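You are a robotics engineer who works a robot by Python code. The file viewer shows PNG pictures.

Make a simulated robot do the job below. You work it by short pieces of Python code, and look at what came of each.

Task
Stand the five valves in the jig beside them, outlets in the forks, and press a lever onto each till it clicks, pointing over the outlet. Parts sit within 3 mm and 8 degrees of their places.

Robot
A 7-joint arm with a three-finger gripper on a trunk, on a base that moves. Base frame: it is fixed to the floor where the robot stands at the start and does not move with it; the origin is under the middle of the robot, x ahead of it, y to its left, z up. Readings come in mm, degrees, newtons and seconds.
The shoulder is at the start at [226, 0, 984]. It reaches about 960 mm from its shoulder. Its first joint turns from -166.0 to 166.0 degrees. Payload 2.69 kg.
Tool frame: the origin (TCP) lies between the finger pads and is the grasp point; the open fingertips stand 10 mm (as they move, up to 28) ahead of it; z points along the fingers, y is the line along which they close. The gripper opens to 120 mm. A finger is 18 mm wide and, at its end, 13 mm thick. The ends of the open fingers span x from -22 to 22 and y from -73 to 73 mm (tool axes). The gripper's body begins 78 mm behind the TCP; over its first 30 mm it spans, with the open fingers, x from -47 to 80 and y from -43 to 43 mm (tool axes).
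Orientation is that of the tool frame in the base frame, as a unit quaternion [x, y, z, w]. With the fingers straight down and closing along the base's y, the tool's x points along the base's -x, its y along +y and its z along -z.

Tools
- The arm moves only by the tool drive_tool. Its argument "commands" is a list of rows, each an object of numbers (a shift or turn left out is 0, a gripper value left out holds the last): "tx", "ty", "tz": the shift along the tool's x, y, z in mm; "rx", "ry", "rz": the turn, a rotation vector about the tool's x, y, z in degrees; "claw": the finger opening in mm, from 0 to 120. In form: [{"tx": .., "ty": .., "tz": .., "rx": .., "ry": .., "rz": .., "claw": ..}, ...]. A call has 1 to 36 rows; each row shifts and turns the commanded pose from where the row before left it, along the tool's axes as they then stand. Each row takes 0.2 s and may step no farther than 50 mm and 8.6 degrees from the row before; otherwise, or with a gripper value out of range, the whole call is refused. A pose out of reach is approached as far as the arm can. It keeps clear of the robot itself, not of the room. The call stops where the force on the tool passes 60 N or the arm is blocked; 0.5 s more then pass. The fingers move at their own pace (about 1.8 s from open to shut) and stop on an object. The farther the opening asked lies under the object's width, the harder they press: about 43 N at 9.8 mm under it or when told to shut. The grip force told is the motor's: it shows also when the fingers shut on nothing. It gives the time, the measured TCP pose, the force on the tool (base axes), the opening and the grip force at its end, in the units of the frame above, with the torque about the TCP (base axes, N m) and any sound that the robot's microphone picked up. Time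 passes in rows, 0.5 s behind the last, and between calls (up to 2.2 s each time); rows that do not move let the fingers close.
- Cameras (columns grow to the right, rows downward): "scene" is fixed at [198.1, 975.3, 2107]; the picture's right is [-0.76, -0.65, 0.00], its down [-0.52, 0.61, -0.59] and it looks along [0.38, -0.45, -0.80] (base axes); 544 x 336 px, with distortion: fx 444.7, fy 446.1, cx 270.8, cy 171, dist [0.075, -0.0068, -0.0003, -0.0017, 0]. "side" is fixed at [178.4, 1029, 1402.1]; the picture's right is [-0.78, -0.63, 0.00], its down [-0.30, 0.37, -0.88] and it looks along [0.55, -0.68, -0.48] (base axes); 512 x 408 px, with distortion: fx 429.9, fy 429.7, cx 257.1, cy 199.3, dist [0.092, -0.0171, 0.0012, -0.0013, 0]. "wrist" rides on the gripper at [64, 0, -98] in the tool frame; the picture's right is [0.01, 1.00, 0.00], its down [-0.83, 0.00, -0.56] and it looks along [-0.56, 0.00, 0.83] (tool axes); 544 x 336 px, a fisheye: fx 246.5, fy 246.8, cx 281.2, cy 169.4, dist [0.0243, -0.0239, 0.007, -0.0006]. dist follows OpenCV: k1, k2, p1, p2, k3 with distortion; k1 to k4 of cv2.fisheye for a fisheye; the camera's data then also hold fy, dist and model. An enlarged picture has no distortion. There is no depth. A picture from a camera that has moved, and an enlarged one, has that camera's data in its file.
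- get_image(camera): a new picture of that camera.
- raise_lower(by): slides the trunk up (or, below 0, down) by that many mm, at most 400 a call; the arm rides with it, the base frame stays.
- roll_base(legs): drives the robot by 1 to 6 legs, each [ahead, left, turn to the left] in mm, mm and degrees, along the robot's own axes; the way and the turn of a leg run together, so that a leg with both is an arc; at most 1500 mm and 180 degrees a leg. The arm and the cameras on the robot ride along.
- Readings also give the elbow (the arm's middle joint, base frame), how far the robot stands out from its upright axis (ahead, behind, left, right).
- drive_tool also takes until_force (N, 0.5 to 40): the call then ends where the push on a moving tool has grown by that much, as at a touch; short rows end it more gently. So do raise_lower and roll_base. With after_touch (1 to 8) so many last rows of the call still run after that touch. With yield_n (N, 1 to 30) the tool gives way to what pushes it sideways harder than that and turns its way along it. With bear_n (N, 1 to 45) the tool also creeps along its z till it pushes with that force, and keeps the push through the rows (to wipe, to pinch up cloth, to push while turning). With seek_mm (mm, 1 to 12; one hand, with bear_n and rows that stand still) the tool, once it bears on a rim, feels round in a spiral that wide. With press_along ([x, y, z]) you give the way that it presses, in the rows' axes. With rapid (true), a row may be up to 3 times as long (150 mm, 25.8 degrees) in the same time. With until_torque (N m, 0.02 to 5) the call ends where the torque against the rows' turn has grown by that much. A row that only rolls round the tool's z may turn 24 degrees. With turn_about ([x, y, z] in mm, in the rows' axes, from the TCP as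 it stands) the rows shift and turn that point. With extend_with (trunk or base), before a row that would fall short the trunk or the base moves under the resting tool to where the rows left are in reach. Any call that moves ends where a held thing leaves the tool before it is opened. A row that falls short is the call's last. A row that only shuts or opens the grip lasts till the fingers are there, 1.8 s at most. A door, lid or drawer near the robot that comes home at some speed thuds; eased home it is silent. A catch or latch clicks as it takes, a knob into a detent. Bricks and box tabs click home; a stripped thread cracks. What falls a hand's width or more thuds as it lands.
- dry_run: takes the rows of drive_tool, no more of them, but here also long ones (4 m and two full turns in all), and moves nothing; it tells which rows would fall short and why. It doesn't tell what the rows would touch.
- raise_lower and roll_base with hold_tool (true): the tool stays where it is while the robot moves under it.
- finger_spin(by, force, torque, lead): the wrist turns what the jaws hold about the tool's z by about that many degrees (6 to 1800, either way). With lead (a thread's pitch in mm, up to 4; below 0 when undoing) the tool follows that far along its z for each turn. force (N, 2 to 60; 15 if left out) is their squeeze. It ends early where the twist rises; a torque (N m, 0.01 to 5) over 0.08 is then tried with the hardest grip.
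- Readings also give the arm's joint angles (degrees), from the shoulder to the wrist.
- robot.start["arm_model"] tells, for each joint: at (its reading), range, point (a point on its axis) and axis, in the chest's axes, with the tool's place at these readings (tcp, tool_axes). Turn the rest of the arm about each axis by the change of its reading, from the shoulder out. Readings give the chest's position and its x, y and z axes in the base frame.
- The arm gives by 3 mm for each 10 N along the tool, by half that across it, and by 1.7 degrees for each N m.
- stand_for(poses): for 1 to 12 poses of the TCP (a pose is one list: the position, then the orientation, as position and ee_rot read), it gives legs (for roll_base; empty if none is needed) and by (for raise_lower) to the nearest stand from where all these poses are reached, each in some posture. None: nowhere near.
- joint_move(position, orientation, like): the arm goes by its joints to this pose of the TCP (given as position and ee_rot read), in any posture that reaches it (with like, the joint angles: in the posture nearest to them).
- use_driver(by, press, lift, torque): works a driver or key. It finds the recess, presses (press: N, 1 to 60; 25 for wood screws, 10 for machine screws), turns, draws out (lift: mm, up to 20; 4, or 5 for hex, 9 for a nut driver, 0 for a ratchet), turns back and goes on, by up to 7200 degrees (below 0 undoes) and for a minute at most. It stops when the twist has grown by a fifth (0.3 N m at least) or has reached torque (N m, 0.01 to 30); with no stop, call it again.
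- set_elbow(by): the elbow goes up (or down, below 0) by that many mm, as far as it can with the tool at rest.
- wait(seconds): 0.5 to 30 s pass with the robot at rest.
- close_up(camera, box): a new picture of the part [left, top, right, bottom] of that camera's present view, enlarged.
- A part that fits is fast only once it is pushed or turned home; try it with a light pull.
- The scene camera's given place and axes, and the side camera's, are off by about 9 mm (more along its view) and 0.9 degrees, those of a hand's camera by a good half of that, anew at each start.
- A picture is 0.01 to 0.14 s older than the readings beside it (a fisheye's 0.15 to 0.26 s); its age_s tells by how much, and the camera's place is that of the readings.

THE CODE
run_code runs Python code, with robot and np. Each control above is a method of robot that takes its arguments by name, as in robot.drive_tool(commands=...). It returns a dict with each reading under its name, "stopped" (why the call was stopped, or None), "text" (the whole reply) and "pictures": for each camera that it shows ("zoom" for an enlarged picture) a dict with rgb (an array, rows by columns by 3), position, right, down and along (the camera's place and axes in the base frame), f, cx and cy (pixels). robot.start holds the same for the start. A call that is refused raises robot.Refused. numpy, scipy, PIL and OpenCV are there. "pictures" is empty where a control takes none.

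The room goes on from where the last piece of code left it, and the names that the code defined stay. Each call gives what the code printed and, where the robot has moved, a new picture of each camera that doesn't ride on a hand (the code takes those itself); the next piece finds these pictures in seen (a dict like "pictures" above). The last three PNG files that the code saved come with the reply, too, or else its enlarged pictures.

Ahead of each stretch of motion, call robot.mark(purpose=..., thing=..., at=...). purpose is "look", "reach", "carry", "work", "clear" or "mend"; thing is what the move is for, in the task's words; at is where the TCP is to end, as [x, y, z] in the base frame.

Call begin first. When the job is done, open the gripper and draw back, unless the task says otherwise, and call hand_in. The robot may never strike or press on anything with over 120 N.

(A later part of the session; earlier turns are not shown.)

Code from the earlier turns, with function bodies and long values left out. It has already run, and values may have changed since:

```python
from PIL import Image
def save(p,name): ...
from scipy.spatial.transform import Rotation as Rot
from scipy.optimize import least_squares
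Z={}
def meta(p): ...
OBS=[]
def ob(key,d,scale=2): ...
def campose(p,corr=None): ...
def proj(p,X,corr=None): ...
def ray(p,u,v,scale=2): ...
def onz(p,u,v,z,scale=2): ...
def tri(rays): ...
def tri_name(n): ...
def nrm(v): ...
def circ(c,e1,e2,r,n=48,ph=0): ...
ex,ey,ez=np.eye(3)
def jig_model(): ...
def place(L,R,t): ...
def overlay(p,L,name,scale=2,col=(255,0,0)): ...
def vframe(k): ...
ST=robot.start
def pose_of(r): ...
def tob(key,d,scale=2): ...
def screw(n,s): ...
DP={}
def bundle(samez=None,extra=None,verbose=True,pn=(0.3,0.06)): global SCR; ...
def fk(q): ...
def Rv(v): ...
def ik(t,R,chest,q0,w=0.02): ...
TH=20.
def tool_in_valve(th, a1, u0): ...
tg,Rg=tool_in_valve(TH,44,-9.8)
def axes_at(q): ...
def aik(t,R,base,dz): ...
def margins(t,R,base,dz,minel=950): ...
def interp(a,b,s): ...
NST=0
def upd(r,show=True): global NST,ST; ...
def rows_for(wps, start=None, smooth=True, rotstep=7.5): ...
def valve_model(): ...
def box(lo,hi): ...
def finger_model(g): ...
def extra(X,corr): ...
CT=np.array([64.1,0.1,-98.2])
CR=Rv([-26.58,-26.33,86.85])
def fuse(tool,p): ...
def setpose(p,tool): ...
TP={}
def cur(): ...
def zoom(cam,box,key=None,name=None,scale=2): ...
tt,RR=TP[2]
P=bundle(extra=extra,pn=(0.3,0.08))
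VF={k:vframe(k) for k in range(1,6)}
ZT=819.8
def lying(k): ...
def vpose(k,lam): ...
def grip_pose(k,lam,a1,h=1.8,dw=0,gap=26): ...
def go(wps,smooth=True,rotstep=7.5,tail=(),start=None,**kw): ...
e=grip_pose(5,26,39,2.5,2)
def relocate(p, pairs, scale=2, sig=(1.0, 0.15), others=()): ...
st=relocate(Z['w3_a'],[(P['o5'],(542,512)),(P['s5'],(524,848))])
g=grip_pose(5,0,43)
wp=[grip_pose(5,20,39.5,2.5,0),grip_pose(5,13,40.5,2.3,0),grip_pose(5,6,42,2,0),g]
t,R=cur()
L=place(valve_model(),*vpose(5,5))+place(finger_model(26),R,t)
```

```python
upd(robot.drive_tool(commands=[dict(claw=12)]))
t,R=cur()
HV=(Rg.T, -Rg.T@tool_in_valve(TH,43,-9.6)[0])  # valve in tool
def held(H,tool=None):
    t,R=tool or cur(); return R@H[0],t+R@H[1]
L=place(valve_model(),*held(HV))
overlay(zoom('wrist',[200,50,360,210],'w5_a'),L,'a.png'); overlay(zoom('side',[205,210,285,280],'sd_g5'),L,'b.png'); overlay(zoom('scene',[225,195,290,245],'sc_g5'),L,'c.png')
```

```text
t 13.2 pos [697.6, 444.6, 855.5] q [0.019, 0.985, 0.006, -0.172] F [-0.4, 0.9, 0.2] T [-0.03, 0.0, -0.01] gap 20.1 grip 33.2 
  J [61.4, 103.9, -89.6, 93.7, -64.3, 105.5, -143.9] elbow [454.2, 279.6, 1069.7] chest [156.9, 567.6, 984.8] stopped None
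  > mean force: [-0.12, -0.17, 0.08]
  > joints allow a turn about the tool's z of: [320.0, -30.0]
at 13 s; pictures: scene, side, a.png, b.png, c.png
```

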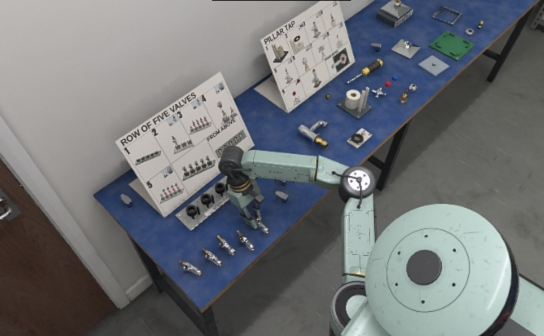

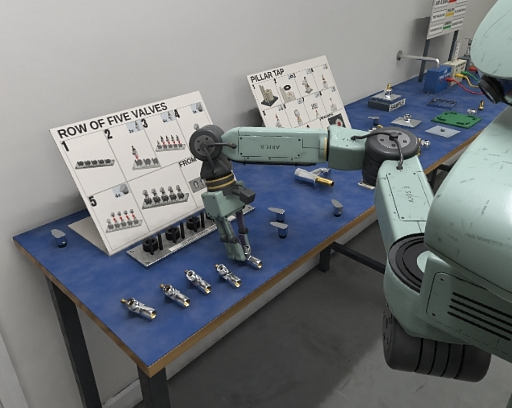

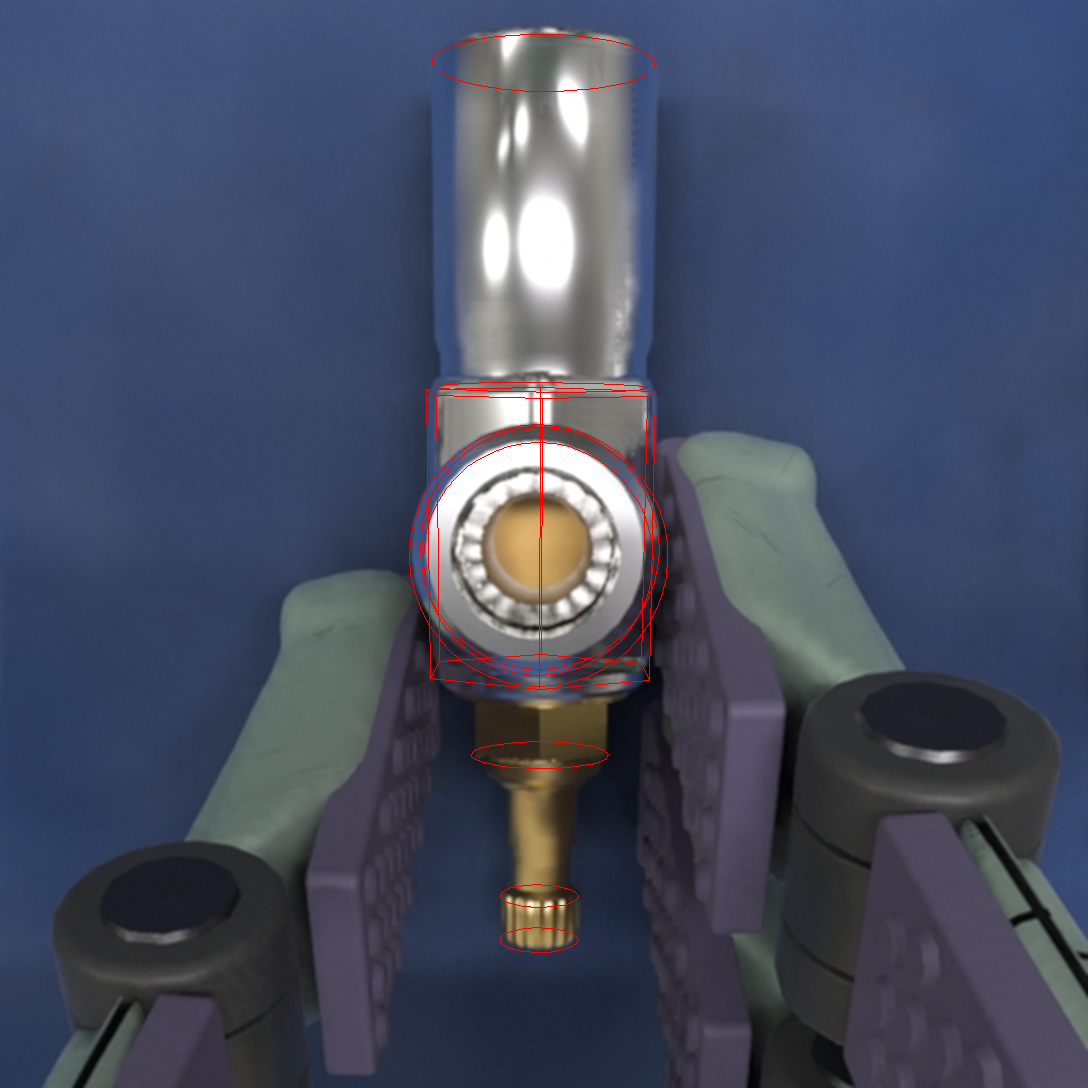

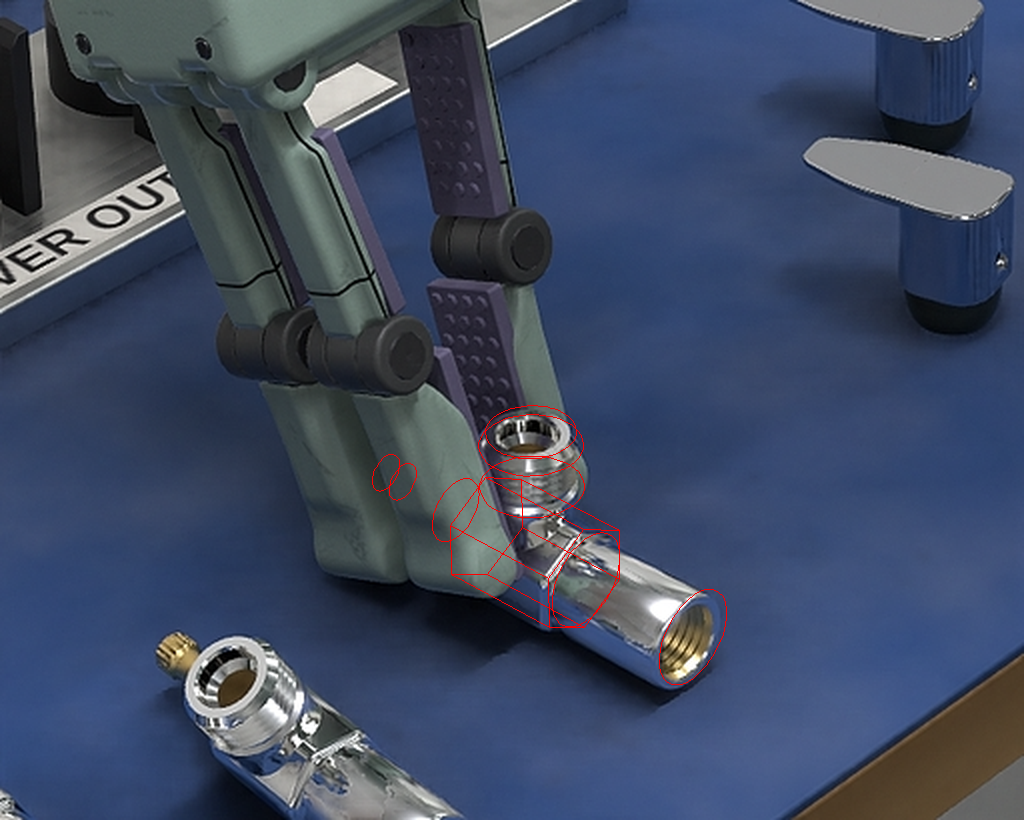

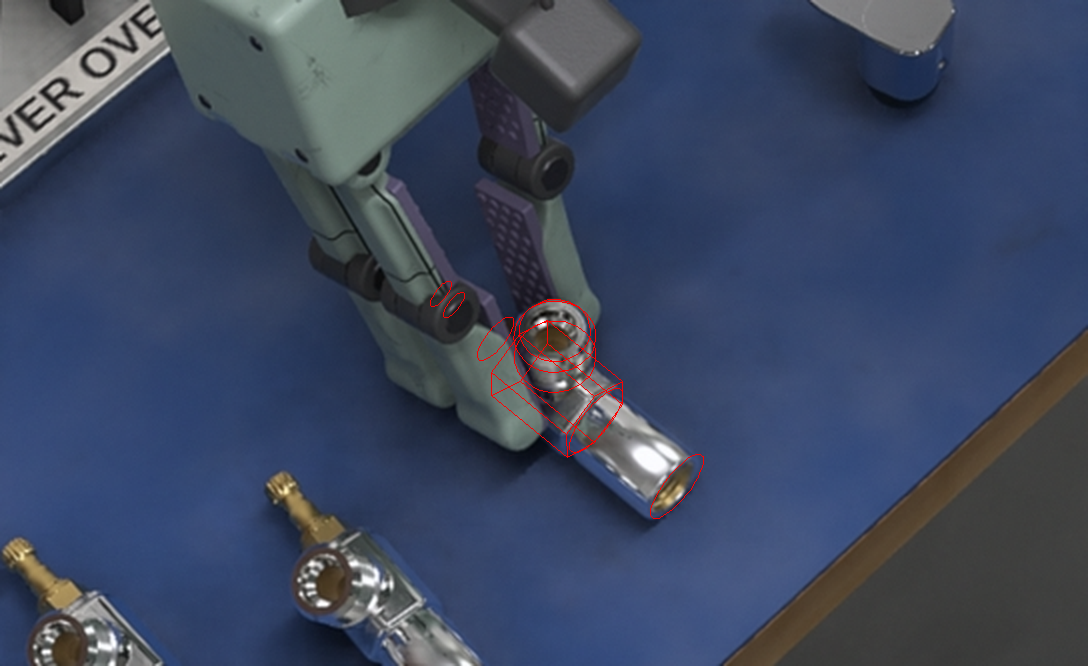

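```python
tob('sd_g5',dict(C=(83,44),D=(203,48))); tob('sc_g5',dict(B=(256,43),C=(205,101),D=(302,155)))
def jigframe():
    jd=P['r5']+P['r4']*.5-P['r1']-P['r2']*.5+P['bFR']-P['bFL']; jd[2]=0; jd=nrm(jd); return np.array([np.cross(jd,ez),jd,ez]).T
RJ=jigframe(); print(np.degrees(np.arctan2(RJ[1,0],RJ[0,0])))
def tool_for(H,Rw,tw):
    R=Rw@H[0].T; return tw-R@H[1],R
def carry_wps(k,H,h=7,start=None):
    a=start or cur(); b=tool_for(H,RJ,P['r%d'%k]+[0,0,h])
    top=(b[0]+[0,0,33-h],b[1]); up=(a[0]+[2,-2,45],interp(a,b,.06)[1]); mid=interp(up,top,.55); mid=(np.r_[mid[0][:2],top[0][2]+3],mid[1])
    return [(up[0],up[1],16),(mid[0],mid[1],30),(top[0],top[1],30),(b[0],b[1],10)]
w=carry_wps(5,HV)
robot.mark(purpose='carry',thing='first valve',at=list(w[-1][0]-[0,0,18]))
go(w)
L=place(valve_model(),*held(HV))
def jig_model():
    L=[circ([0,0,0],ex,ey,17.1),circ([0,0,0],ex,ey,11.4)]
    for s in(1,-1): L+=box([19,10.3*s,-19.3],[27,14.8*s,25])
    return L
L+=place(jig_model(),RJ,P['r5'])
overlay(zoom('wrist',[190,10,370,200],'w6_a'),L,'a.png'); overlay(zoom('side',[195,160,265,220],'sd_g6'),L,'b.png'); overlay(zoom('scene',[220,135,290,185],'sc_g6'),L,'c.png')
```

```text
175.58662915464222
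t 17.5 pos [832.3, 308.0, 916.9] q [0.029, 0.82, -0.019, 0.572] F [0.5, -0.5, -0.4] T [-0.03, 0.0, -0.01] gap 20.1 grip 33.1 
  J [92.6, 79.6, -81.6, 118.1, -136.4, 42.7, -136.8] elbow [274.8, 213.3, 922.8] chest [156.6, 566.7, 983.1] stopped None
  > joints allow a turn about the tool's z of: [360.0, -90.0]
  rows 20 err [ 0.85  1.59 -0.95] [0.13 0.2  0.29]
at 18 s; pictures: scene, side, a.png, b.png, c.png
```

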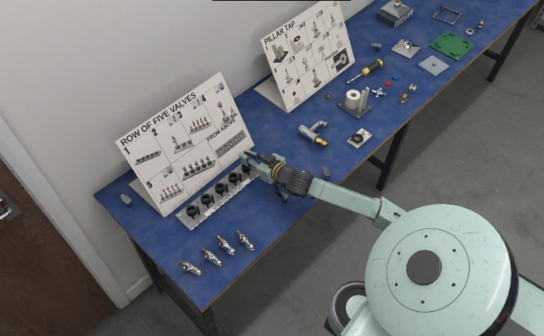

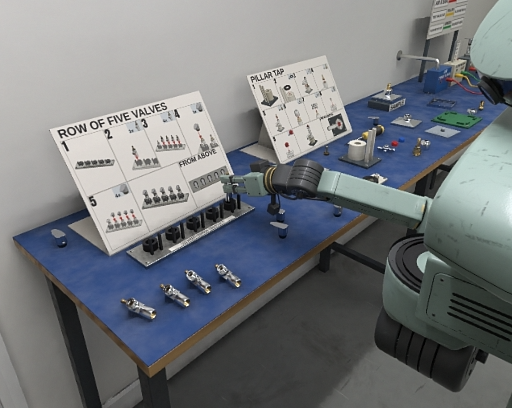

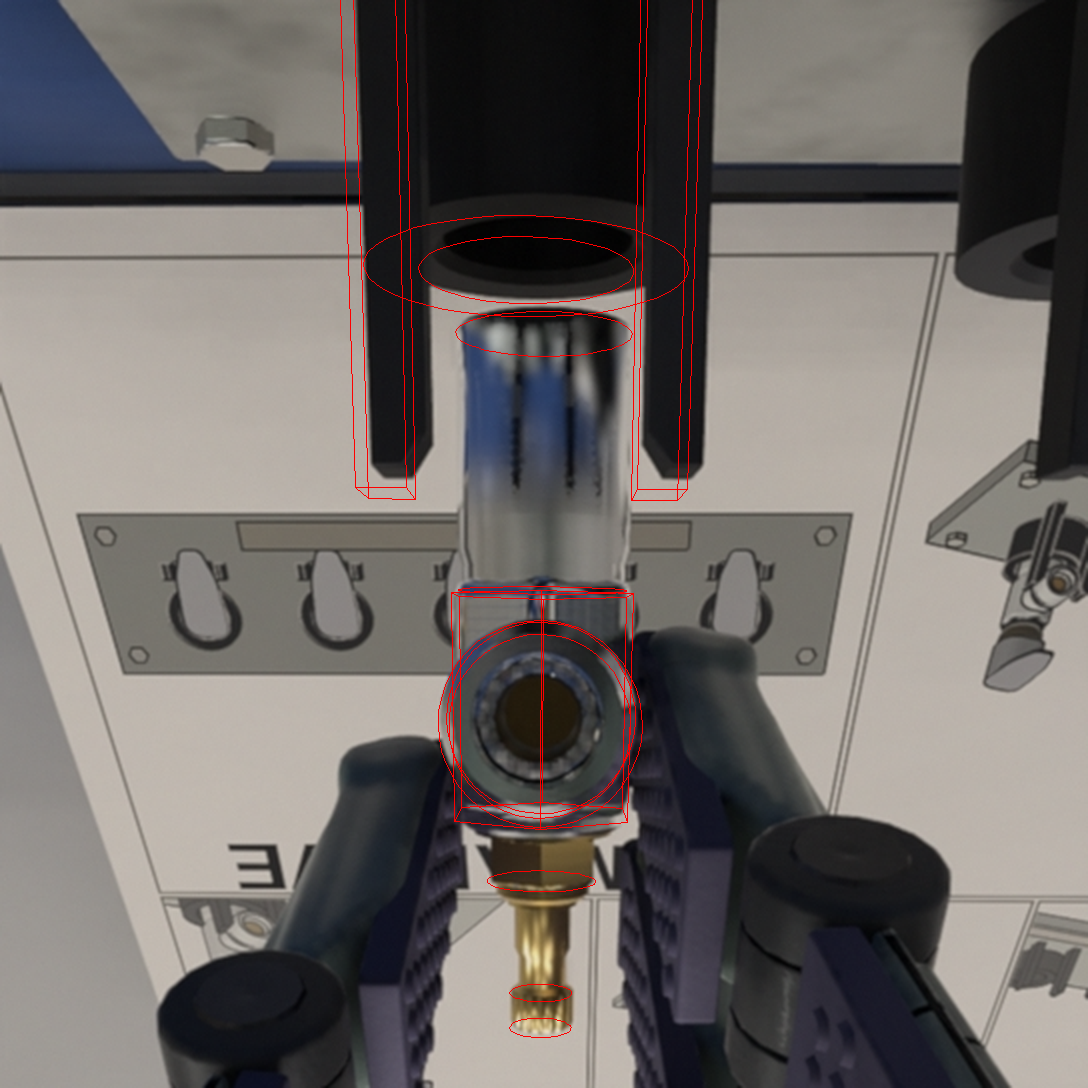

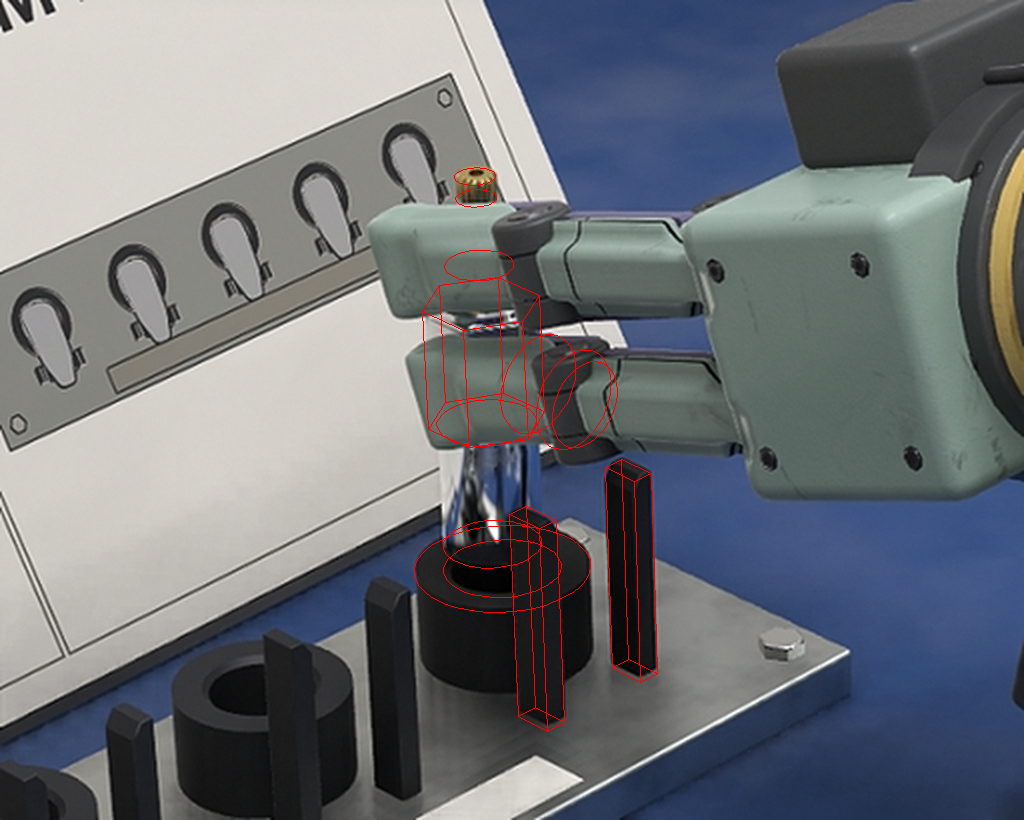

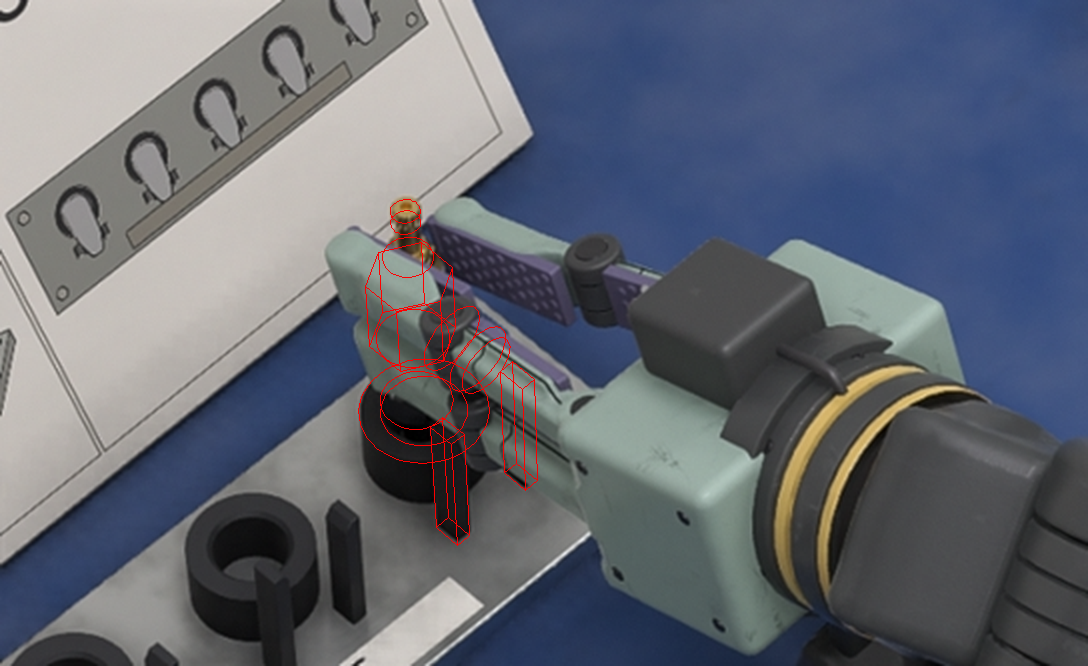

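```python
tob('sd_g6',dict(C=(715,271),A=(860,265),D=(768,459),B=(913,458))); tob('sc_g6',dict(C=(582,467),A=(684,517),D=(618,575),B=(719,625)))
ob('w6_a',dict(r5=(539,246),bBR=(234,153),dRT=(139,655),dLB=(826,536),dLT=(807,656),h6=(541,1026)))
ob('sd_g6',dict(dRT=(445,98),dLB=(18,424),h6=(476,174),bFR=(782,640),r4=(262,686)))
ob('sc_g6',dict(dRT=(411,19),dLB=(62,293),dLT=(24,218),h6=(405,207),r4=(251,545)))
ob('w3_a',dict(o5=(542,512),s5=(524,848)))
P=bundle(extra=extra,pn=(0.6,0.12))
for n in ['r1','r2','r3','r4','r5','i5','s5','o5','cFL','tFL','tBL','h6']: print(n,P[n])
def corrected(st=None):
    st=NST if st is None else st; t,R=TP[st]; d=DP[st]; return t+d[:3],Rv(d[3:])@R
Rw,tw=held(HV,corrected()); print('inlet-ring',tw-P['r5'],'axis',Rw[:,2]*100,'stem',Rw@[0,0,78.8]+tw-P['h6'])
```

```text
{'scene': array([ 1.52,  4.58,  8.38, -0.33,  0.66, -0.03]), 'side': array([ 7.5 , -3.6 , -5.82, -0.46, -0.17,  0.43]), 'wrist': array([ 0.8 , -1.03, -0.89, -0.01, -0.09, -0.17])} [  17.02   41.94 -127.82  -91.93] rms 1.61
{0: array([ 0.23,  0.33, -0.56,  0.02,  0.05, -0.1 ]), 1: array([-0.17, -0.12,  0.36,  0.11,  0.11, -0.01]), 2: array([-0.82,  0.26,  0.43, -0.06,  0.13,  0.04]), 3: array([ 0.94, -0.01,  0.02, -0.02, -0.01, -0.02]), 5: array([ 1.09,  0.35, -0.64, -0.03,  0.07, -0.01]), 6: array([ 0.17, -0.69,  0.43, -0.09, -0.34,  0.02])}
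bad w0_jig r1 [-2.17  0.75]
bad w0_jig o4 [1.7  1.48]
bad w0_l pBR [ 1.81 -1.27]
bad w2_d waC [-1.09  1.8 ]
bad sd_g2 T1 [ 1.7  -2.64]
bad sc_g2 K2 [0.27 2.01]
bad sd_g6 dRT [18.82 19.15]
bad sd_g6 h6 [ 0.45 -2.04]
bad sc_g6 dRT [ -1.89 -10.05]
r1 [873.59 551.43 847.83]
r2 [868.8  489.57 847.82]
r3 [863.73 428.36 847.71]
r4 [859.34 365.9  847.71]
r5 [853.66 305.16 847.71]
i5 [637.19 454.03 829.5 ]
s5 [713.42 451.12 829.9 ]
o5 [677.46 466.33 853.69]
cFL [826.93 600.81 828.67]
tFL [622.62 758.21 819.51]
tBL [1178.48  714.41  819.53]
h6 [854.85 305.89 933.46]
inlet-ring [1.62 0.56 6.97] axis [ -0.26  -0.06 100.  ] stem [ 0.23 -0.22  0.02]
at 18 s; pictures: none, as the robot has not moved
```

```python
OBS[:]=[o for o in OBS if not(o[0]=='sc_g6' and o[1]=='dRT')]
ob('sc_g6',dict(dRB=(411,19))); ob('w6_a',dict(dRB=(106,536)))
P=bundle(extra=extra,pn=(0.6,0.12),verbose=False); RJ=jigframe()
Rw,tw=held(HV,corrected()); print('inlet-ring',tw-P['r5'],'axis',Rw[:,2]*100,'stem',Rw@[0,0,78.8]+tw-P['h6'],DP[NST])
b1=tool_for(HV,RJ,P['r5']+[0,0,3]); b2=tool_for(HV,RJ,P['r5']+[0,0,-10])
print(min((l-P['r5'])[:,2].min() for l in place(finger_model(20),b2[1],b2[0])))
robot.mark(purpose='carry',thing='first valve',at=list(b2[0]))
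go([(b1[0],b1[1],2),(b2[0],b2[1],3)],start=corrected(),until_force=6)
L=place(valve_model(),*held(HV))
overlay(zoom('wrist',[190,10,370,200],'w7_a'),L,'a.png'); zoom('side',[195,165,295,245],'sd_g7','b.png')
```

```text
inlet-ring [1.37 0.61 7.02] axis [ -0.15  -0.07 100.  ] stem [ 0.13 -0.27 -0.07] [ 0.11 -0.69  0.47 -0.09 -0.29 -0.04]
21.14892138321784
t 19.7 pos [829.9, 306.9, 899.1] q [0.033, 0.819, -0.022, 0.572] F [1.2, 0.7, 0.5] T [0.0, -0.02, 0.0] gap 20.1 grip 25.7 
  J [93.1, 77.7, -83.1, 118.5, -138.9, 42.4, -136.5] elbow [272.4, 214.4, 909.4] chest [156.5, 566.8, 983.2] stopped None
  > joints allow a turn about the tool's z of: [360.0, -90.0]
  rows 9 err [-0.83 -0.3   0.16] [ 0.18  0.16 -0.04]
at 20 s; pictures: scene, side, a.png, b.png
```

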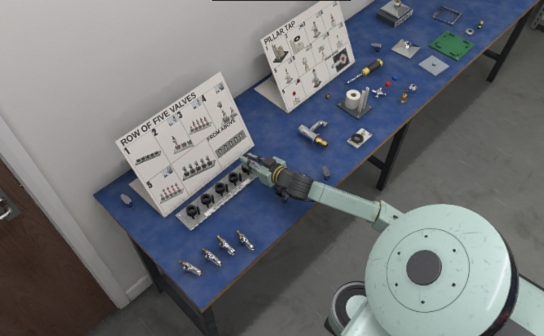

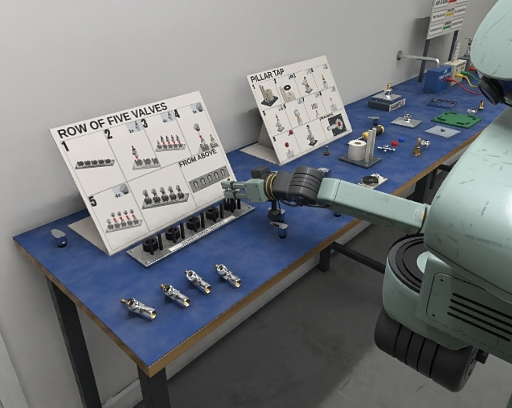

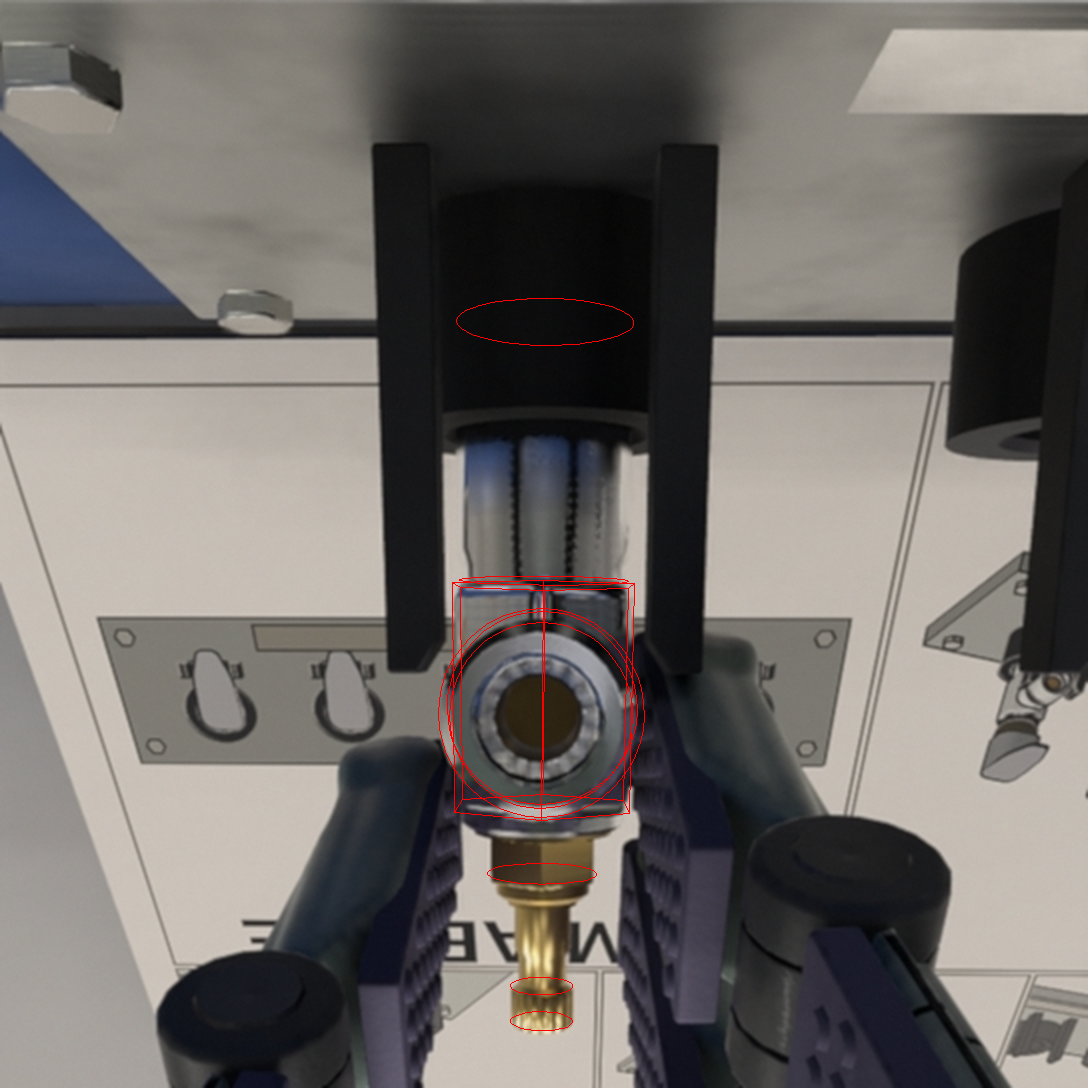

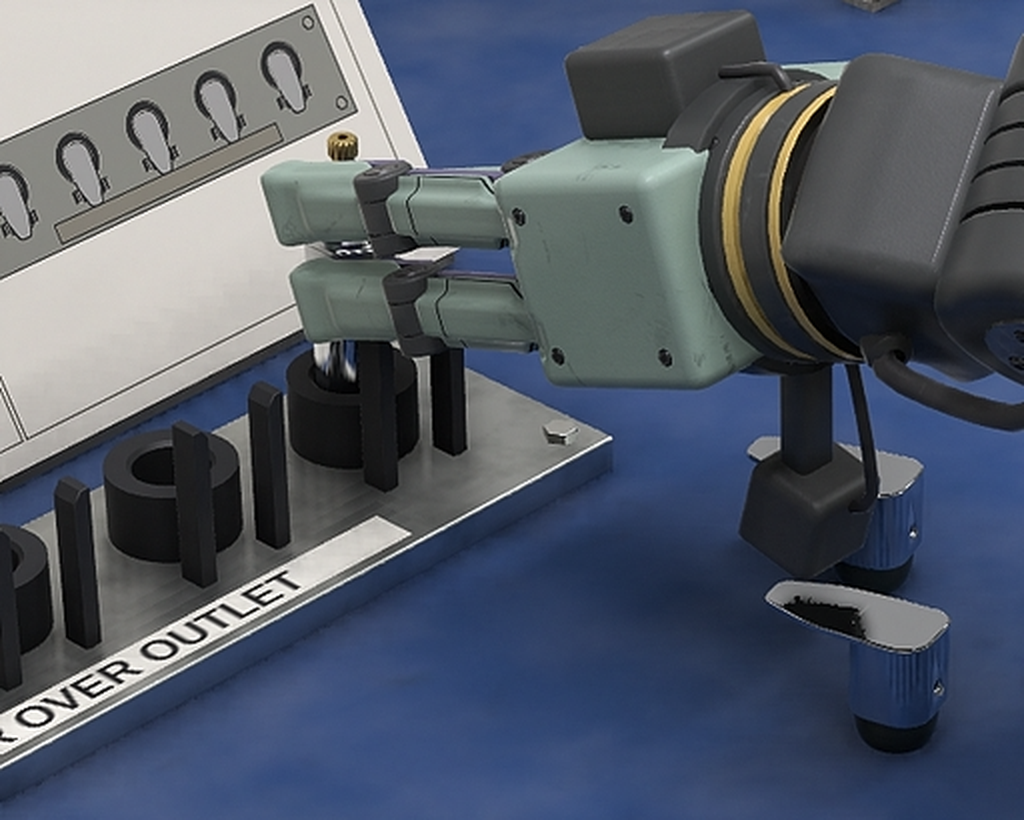

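```python
tob('sd_g7',dict(C=(519,216),A=(627,214),D=(558,356),B=(665,358)))
ob('w7_a',dict(bBR=(255,320),dRB=(124,637),dRT=(156,746),dLB=(825,639),dLT=(807,749)))
robot.mark(purpose='clear',thing='first valve',at=list(cur()[0]))
upd(robot.drive_tool(commands=[dict(claw=27)]))
L=place(valve_model(),RJ,P['r5']-[0,0,19])
overlay(zoom('wrist',[190,10,370,200],'w8_a'),L,'a.png')
```

```text
t 20.2 pos [829.9, 306.9, 899.1] q [0.033, 0.82, -0.022, 0.571] F [0.5, 0.1, 0.5] T [0.01, 0.0, -0.01] gap 27.0 grip 0.0 
  J [93.1, 77.7, -83.1, 118.5, -138.9, 42.4, -136.4] elbow [272.4, 214.4, 909.4] chest [156.6, 566.8, 983.1] stopped None
  > mean force: [0.36, -0.15, 0.61]
  > joints allow a turn about the tool's z of: [360.0, -90.0]
at 20 s; pictures: scene, side, a.png
```

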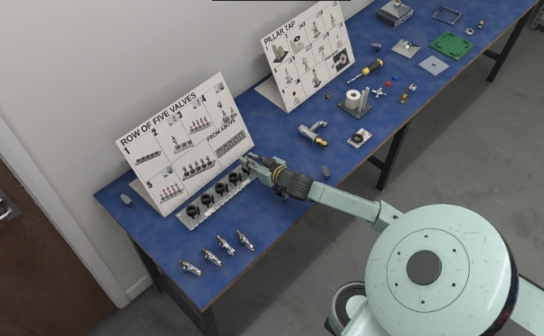

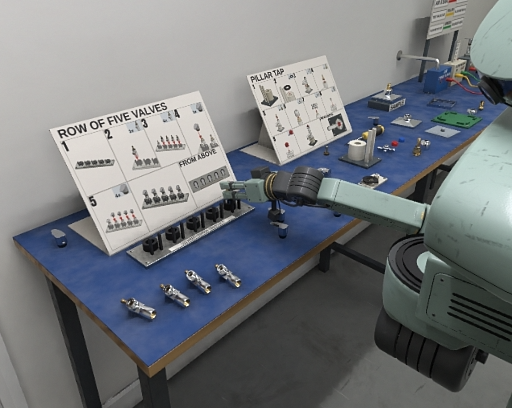

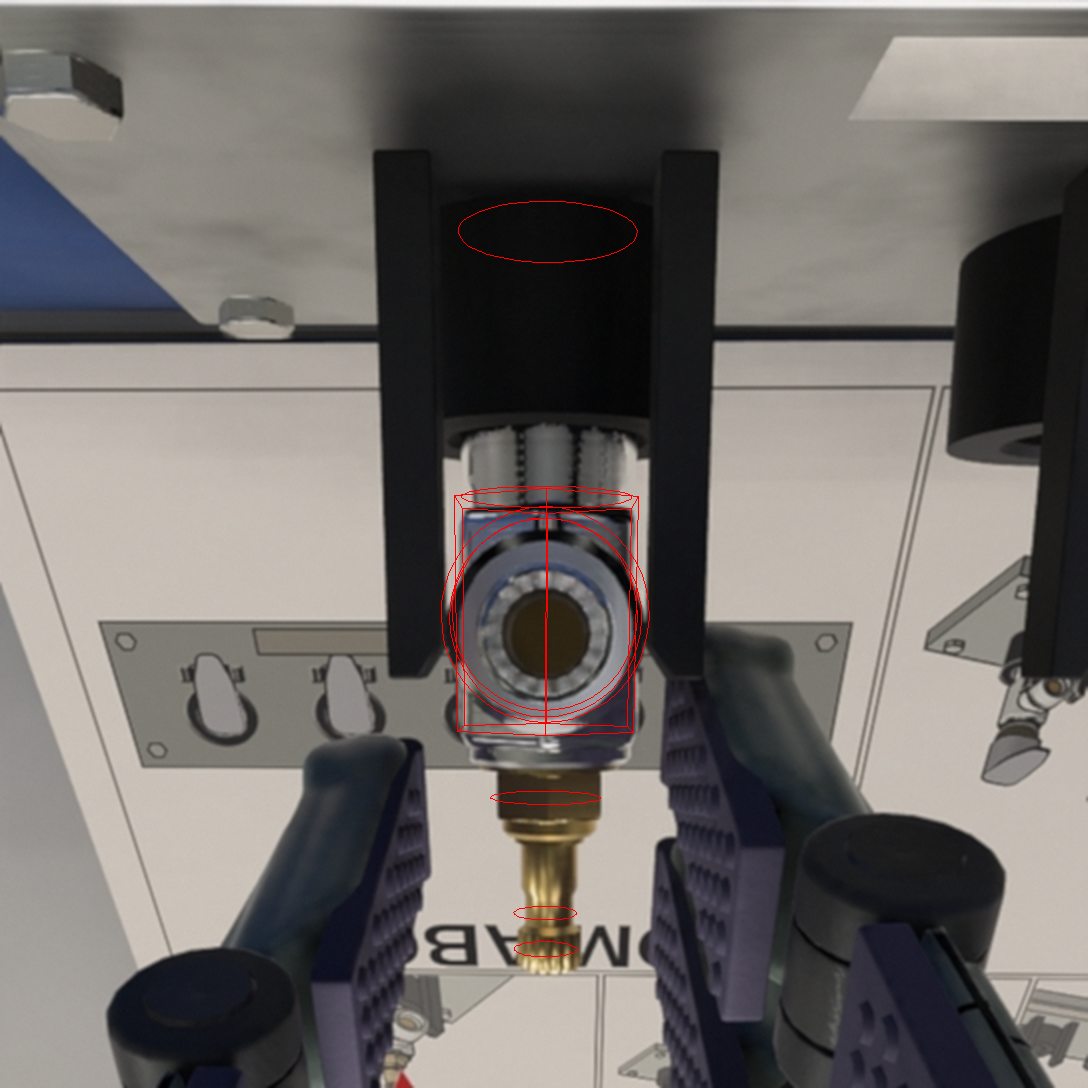

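```python
def to_valve(k,name):
    t,R=cur(); e=grip_pose(k,26,39,2.8,1.5); hov=(e[0]-e[1][:,2]*32,e[1])
    back=(t+RJ[:,0]*26+[0,0,24],R); mid=interp(back,hov,.45); mid=(np.r_[mid[0][:2],940]+[-8,0,0],mid[1])
    w=[(back[0],back[1],13),(mid[0],mid[1],30),(hov[0],hov[1],30),(e[0],e[1],11)]
    print(robot.dry_run(commands=rows_for(w,start=cur()))['text'])
    robot.mark(purpose='reach',thing=name,at=list(e[0]))
    go(w)
    t,R=cur(); L=place(valve_model(),*vpose(k,30))
    overlay(zoom('wrist',[200,50,360,210],'we%d'%k),L,'a.png')
to_valve(4,'second valve')
overlay(zoom('side',[200,172,260,222],'sd_s5'),place(valve_model(),RJ,P['r5']-[0,0,19]),'b.png')
```

```text
every row is in reach
t 24.6 pos [700.0, 529.8, 861.4] q [0.133, 0.951, -0.205, -0.19] F [-0.1, 0.1, -0.3] T [0.01, 0.0, 0.0] gap 27.0 grip 0.1 
  J [41.8, 110.5, -98.7, 92.8, -64.8, 113.0, -115.7] elbow [532.3, 364.1, 1105.5] chest [156.6, 566.8, 983.5] stopped None
  > joints allow a turn about the tool's z of: [290.0, -50.0]
  rows 20 err [ 0.83  1.52 -1.93] [-0.22 -0.03 -0.21]
at 25 s; pictures: scene, side, a.png, b.png
```

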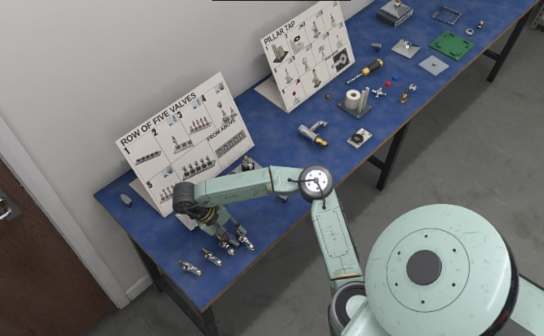

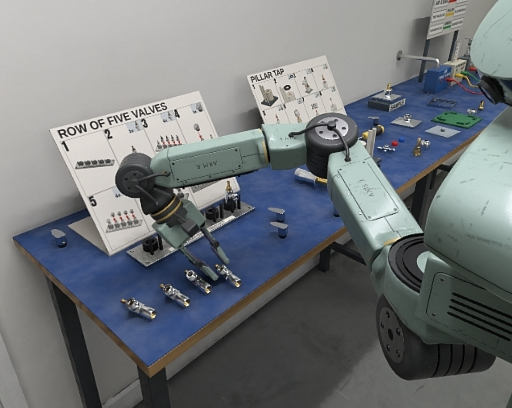

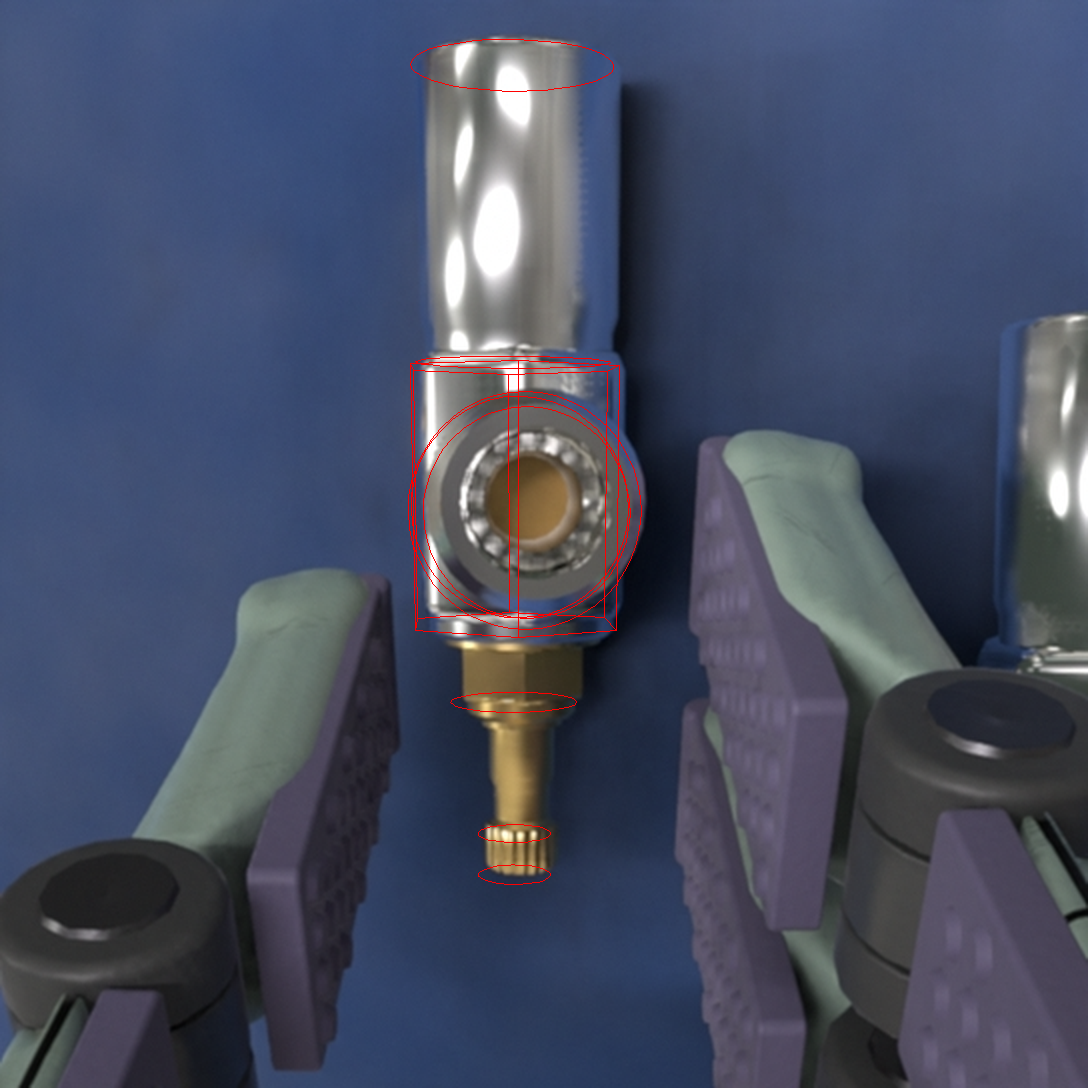

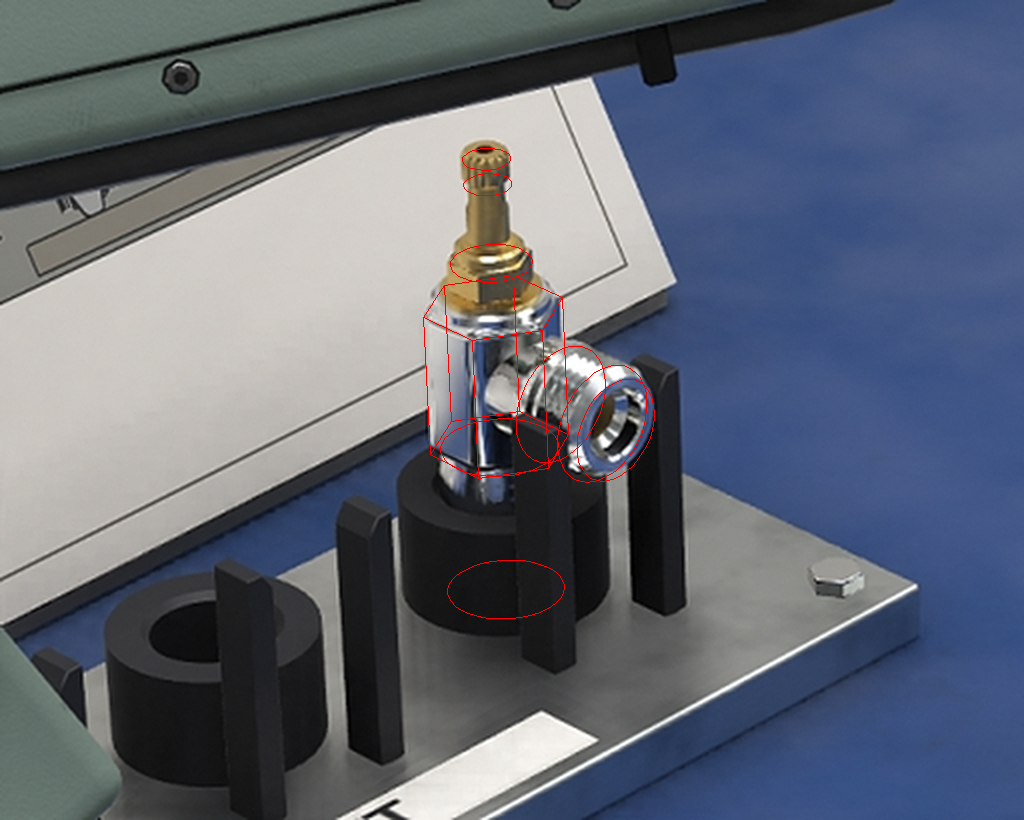

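```python
def rollup(k,name,o,s,i):
    st=relocate(Z['we%d'%k],[(P['o%d'%k],o),(P['s%d'%k],s),(P['i%d'%k],i)],sig=(0.7,0.15))
    g=grip_pose(k,0,43)
    robot.mark(purpose='reach',thing=name,at=list(g[0]))
    wp=[grip_pose(k,20,39.5,2.6,0),grip_pose(k,13,40.5,2.4,0),grip_pose(k,6,42,2,0),g]
    go([(a,b,7) for a,b in wp],start=st,rotstep=7.5,tail=[dict(claw=12)])
    overlay(zoom('wrist',[200,50,360,210],'wg%d'%k),place(valve_model(),*held(HV)),'a.png')
rollup(4,'second valve',(535,502),(520,850),(523,64))
```

```text
shift [ 0.56 -0.23  0.62 -0.16  0.14  0.03] res [ 2.51  1.07 -1.29 -0.29 -1.88 -0.7 ]
t 26.9 pos [691.3, 506.0, 853.8] q [0.096, 0.98, 0.016, -0.171] F [-0.5, -0.2, -0.4] T [-0.03, 0.01, 0.01] gap 20.0 grip 30.1 
  J [58.2, 102.9, -88.0, 97.4, -61.3, 102.8, -127.7] elbow [470.5, 290.2, 1068.2] chest [156.6, 566.7, 983.5] stopped None
  > joints allow a turn about the tool's z of: [310.0, -50.0]
  rows 7 err [-1.74 -0.08 -0.78] [-0.12 -0.12 -0.09]
at 27 s; pictures: scene, side, a.png
```

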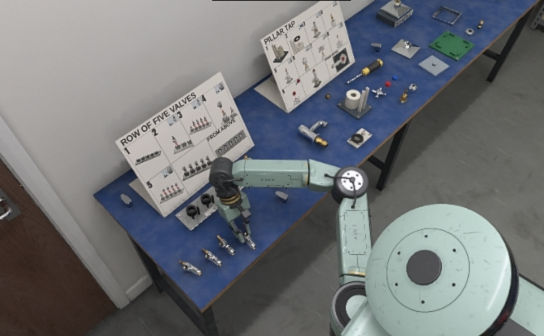

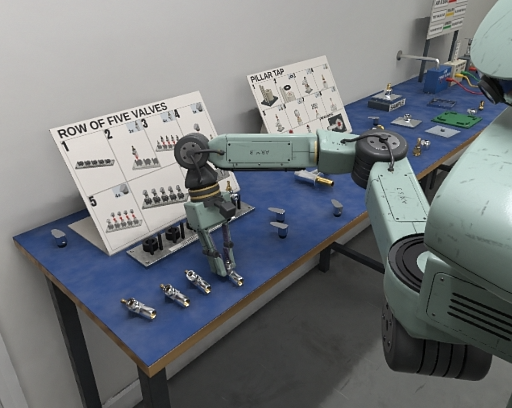

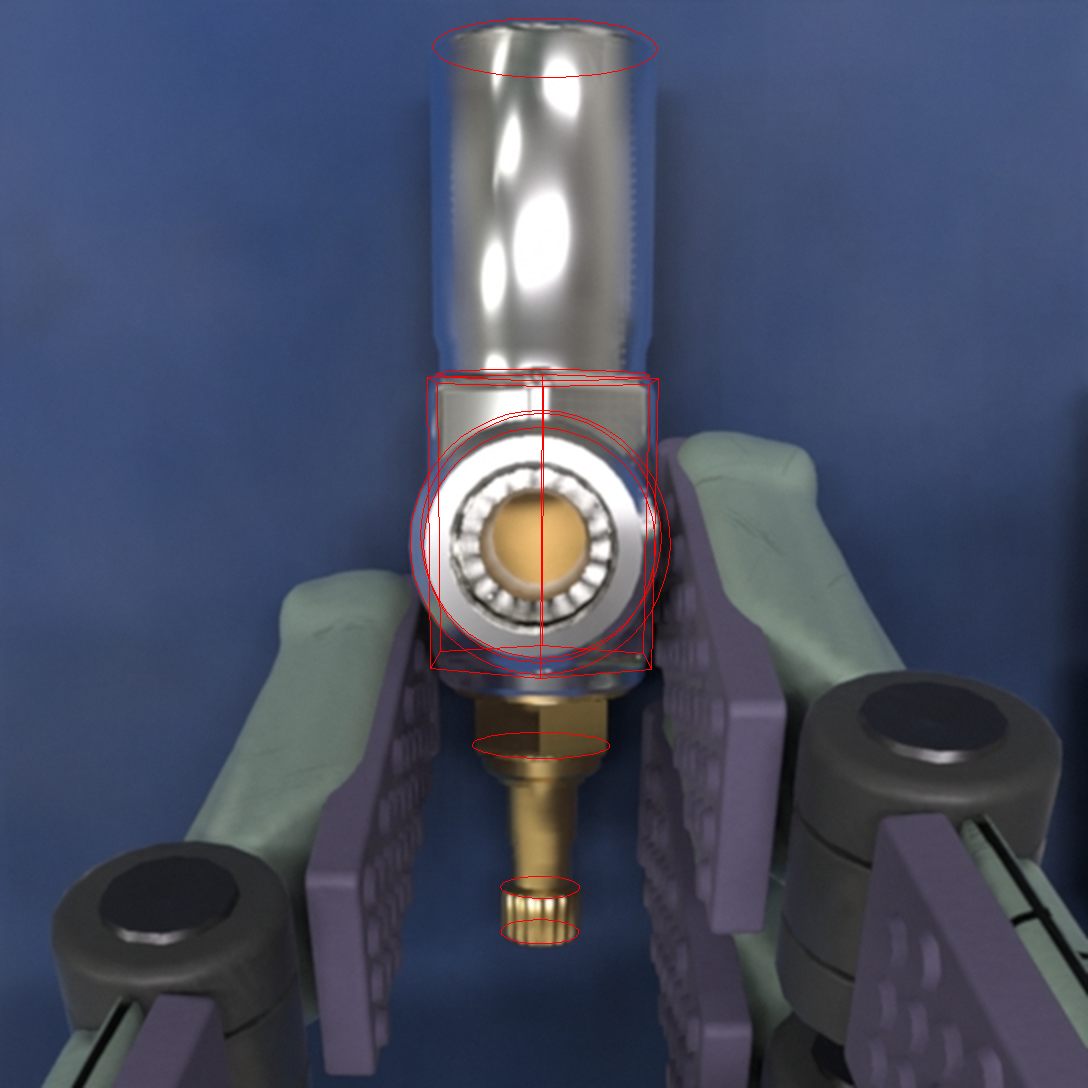

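```python
def boxat(cam,X,w,h):
    p=dict(robot.start['pictures'][cam]); p['cam']=cam; u,v=proj(p,X); x=(u-p['cx'])/p['f']; y=(v-p['cy'])/p['f']; k=1+p['dist'][0]*(x*x+y*y)
    u=p['cx']+x*k*p['f']; v=p['cy']+y*k*p['f']; return [max(0,u-w/2),max(0,v-h/2),u+w/2,v+h/2]
def carry(k,name):
    w=carry_wps(k,HV)
    print(robot.dry_run(commands=rows_for(w+[(w[-1][0]-[0,0,17],w[-1][1],10)],start=cur()))['text'])
    robot.mark(purpose='carry',thing=name,at=list(w[-1][0]-[0,0,17]))
    go(w)
    L=place(valve_model(),*held(HV))+place(jig_model(),RJ,P['r%d'%k]); X=P['r%d'%k]+[-25,0,40]
    overlay(zoom('wrist',[190,10,370,200],'wh%d'%k),L,'a.png'); overlay(zoom('side',boxat('side',X,80,64),'sdh%d'%k),L,'b.png'); overlay(zoom('scene',boxat('scene',X,72,46),'sch%d'%k),L,'c.png')
carry(4,'second valve')
```

```text
every row is in reach
t 31.3 pos [836.9, 367.0, 917.1] q [0.031, 0.82, -0.02, 0.571] F [0.1, -1.4, -1.8] T [0.02, 0.0, -0.01] gap 20.0 grip 29.9 
  J [88.1, 83.4, -84.1, 123.1, -144.6, 47.6, -123.4] elbow [303.6, 208.8, 944.4] chest [156.6, 566.7, 983.3] stopped None
  > joints allow a turn about the tool's z of: [360.0, -80.0]
  rows 20 err [ 0.89 -0.71  0.55] [0.18 0.33 0.26]
at 31 s; pictures: scene, side, a.png, b.png, c.png
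```

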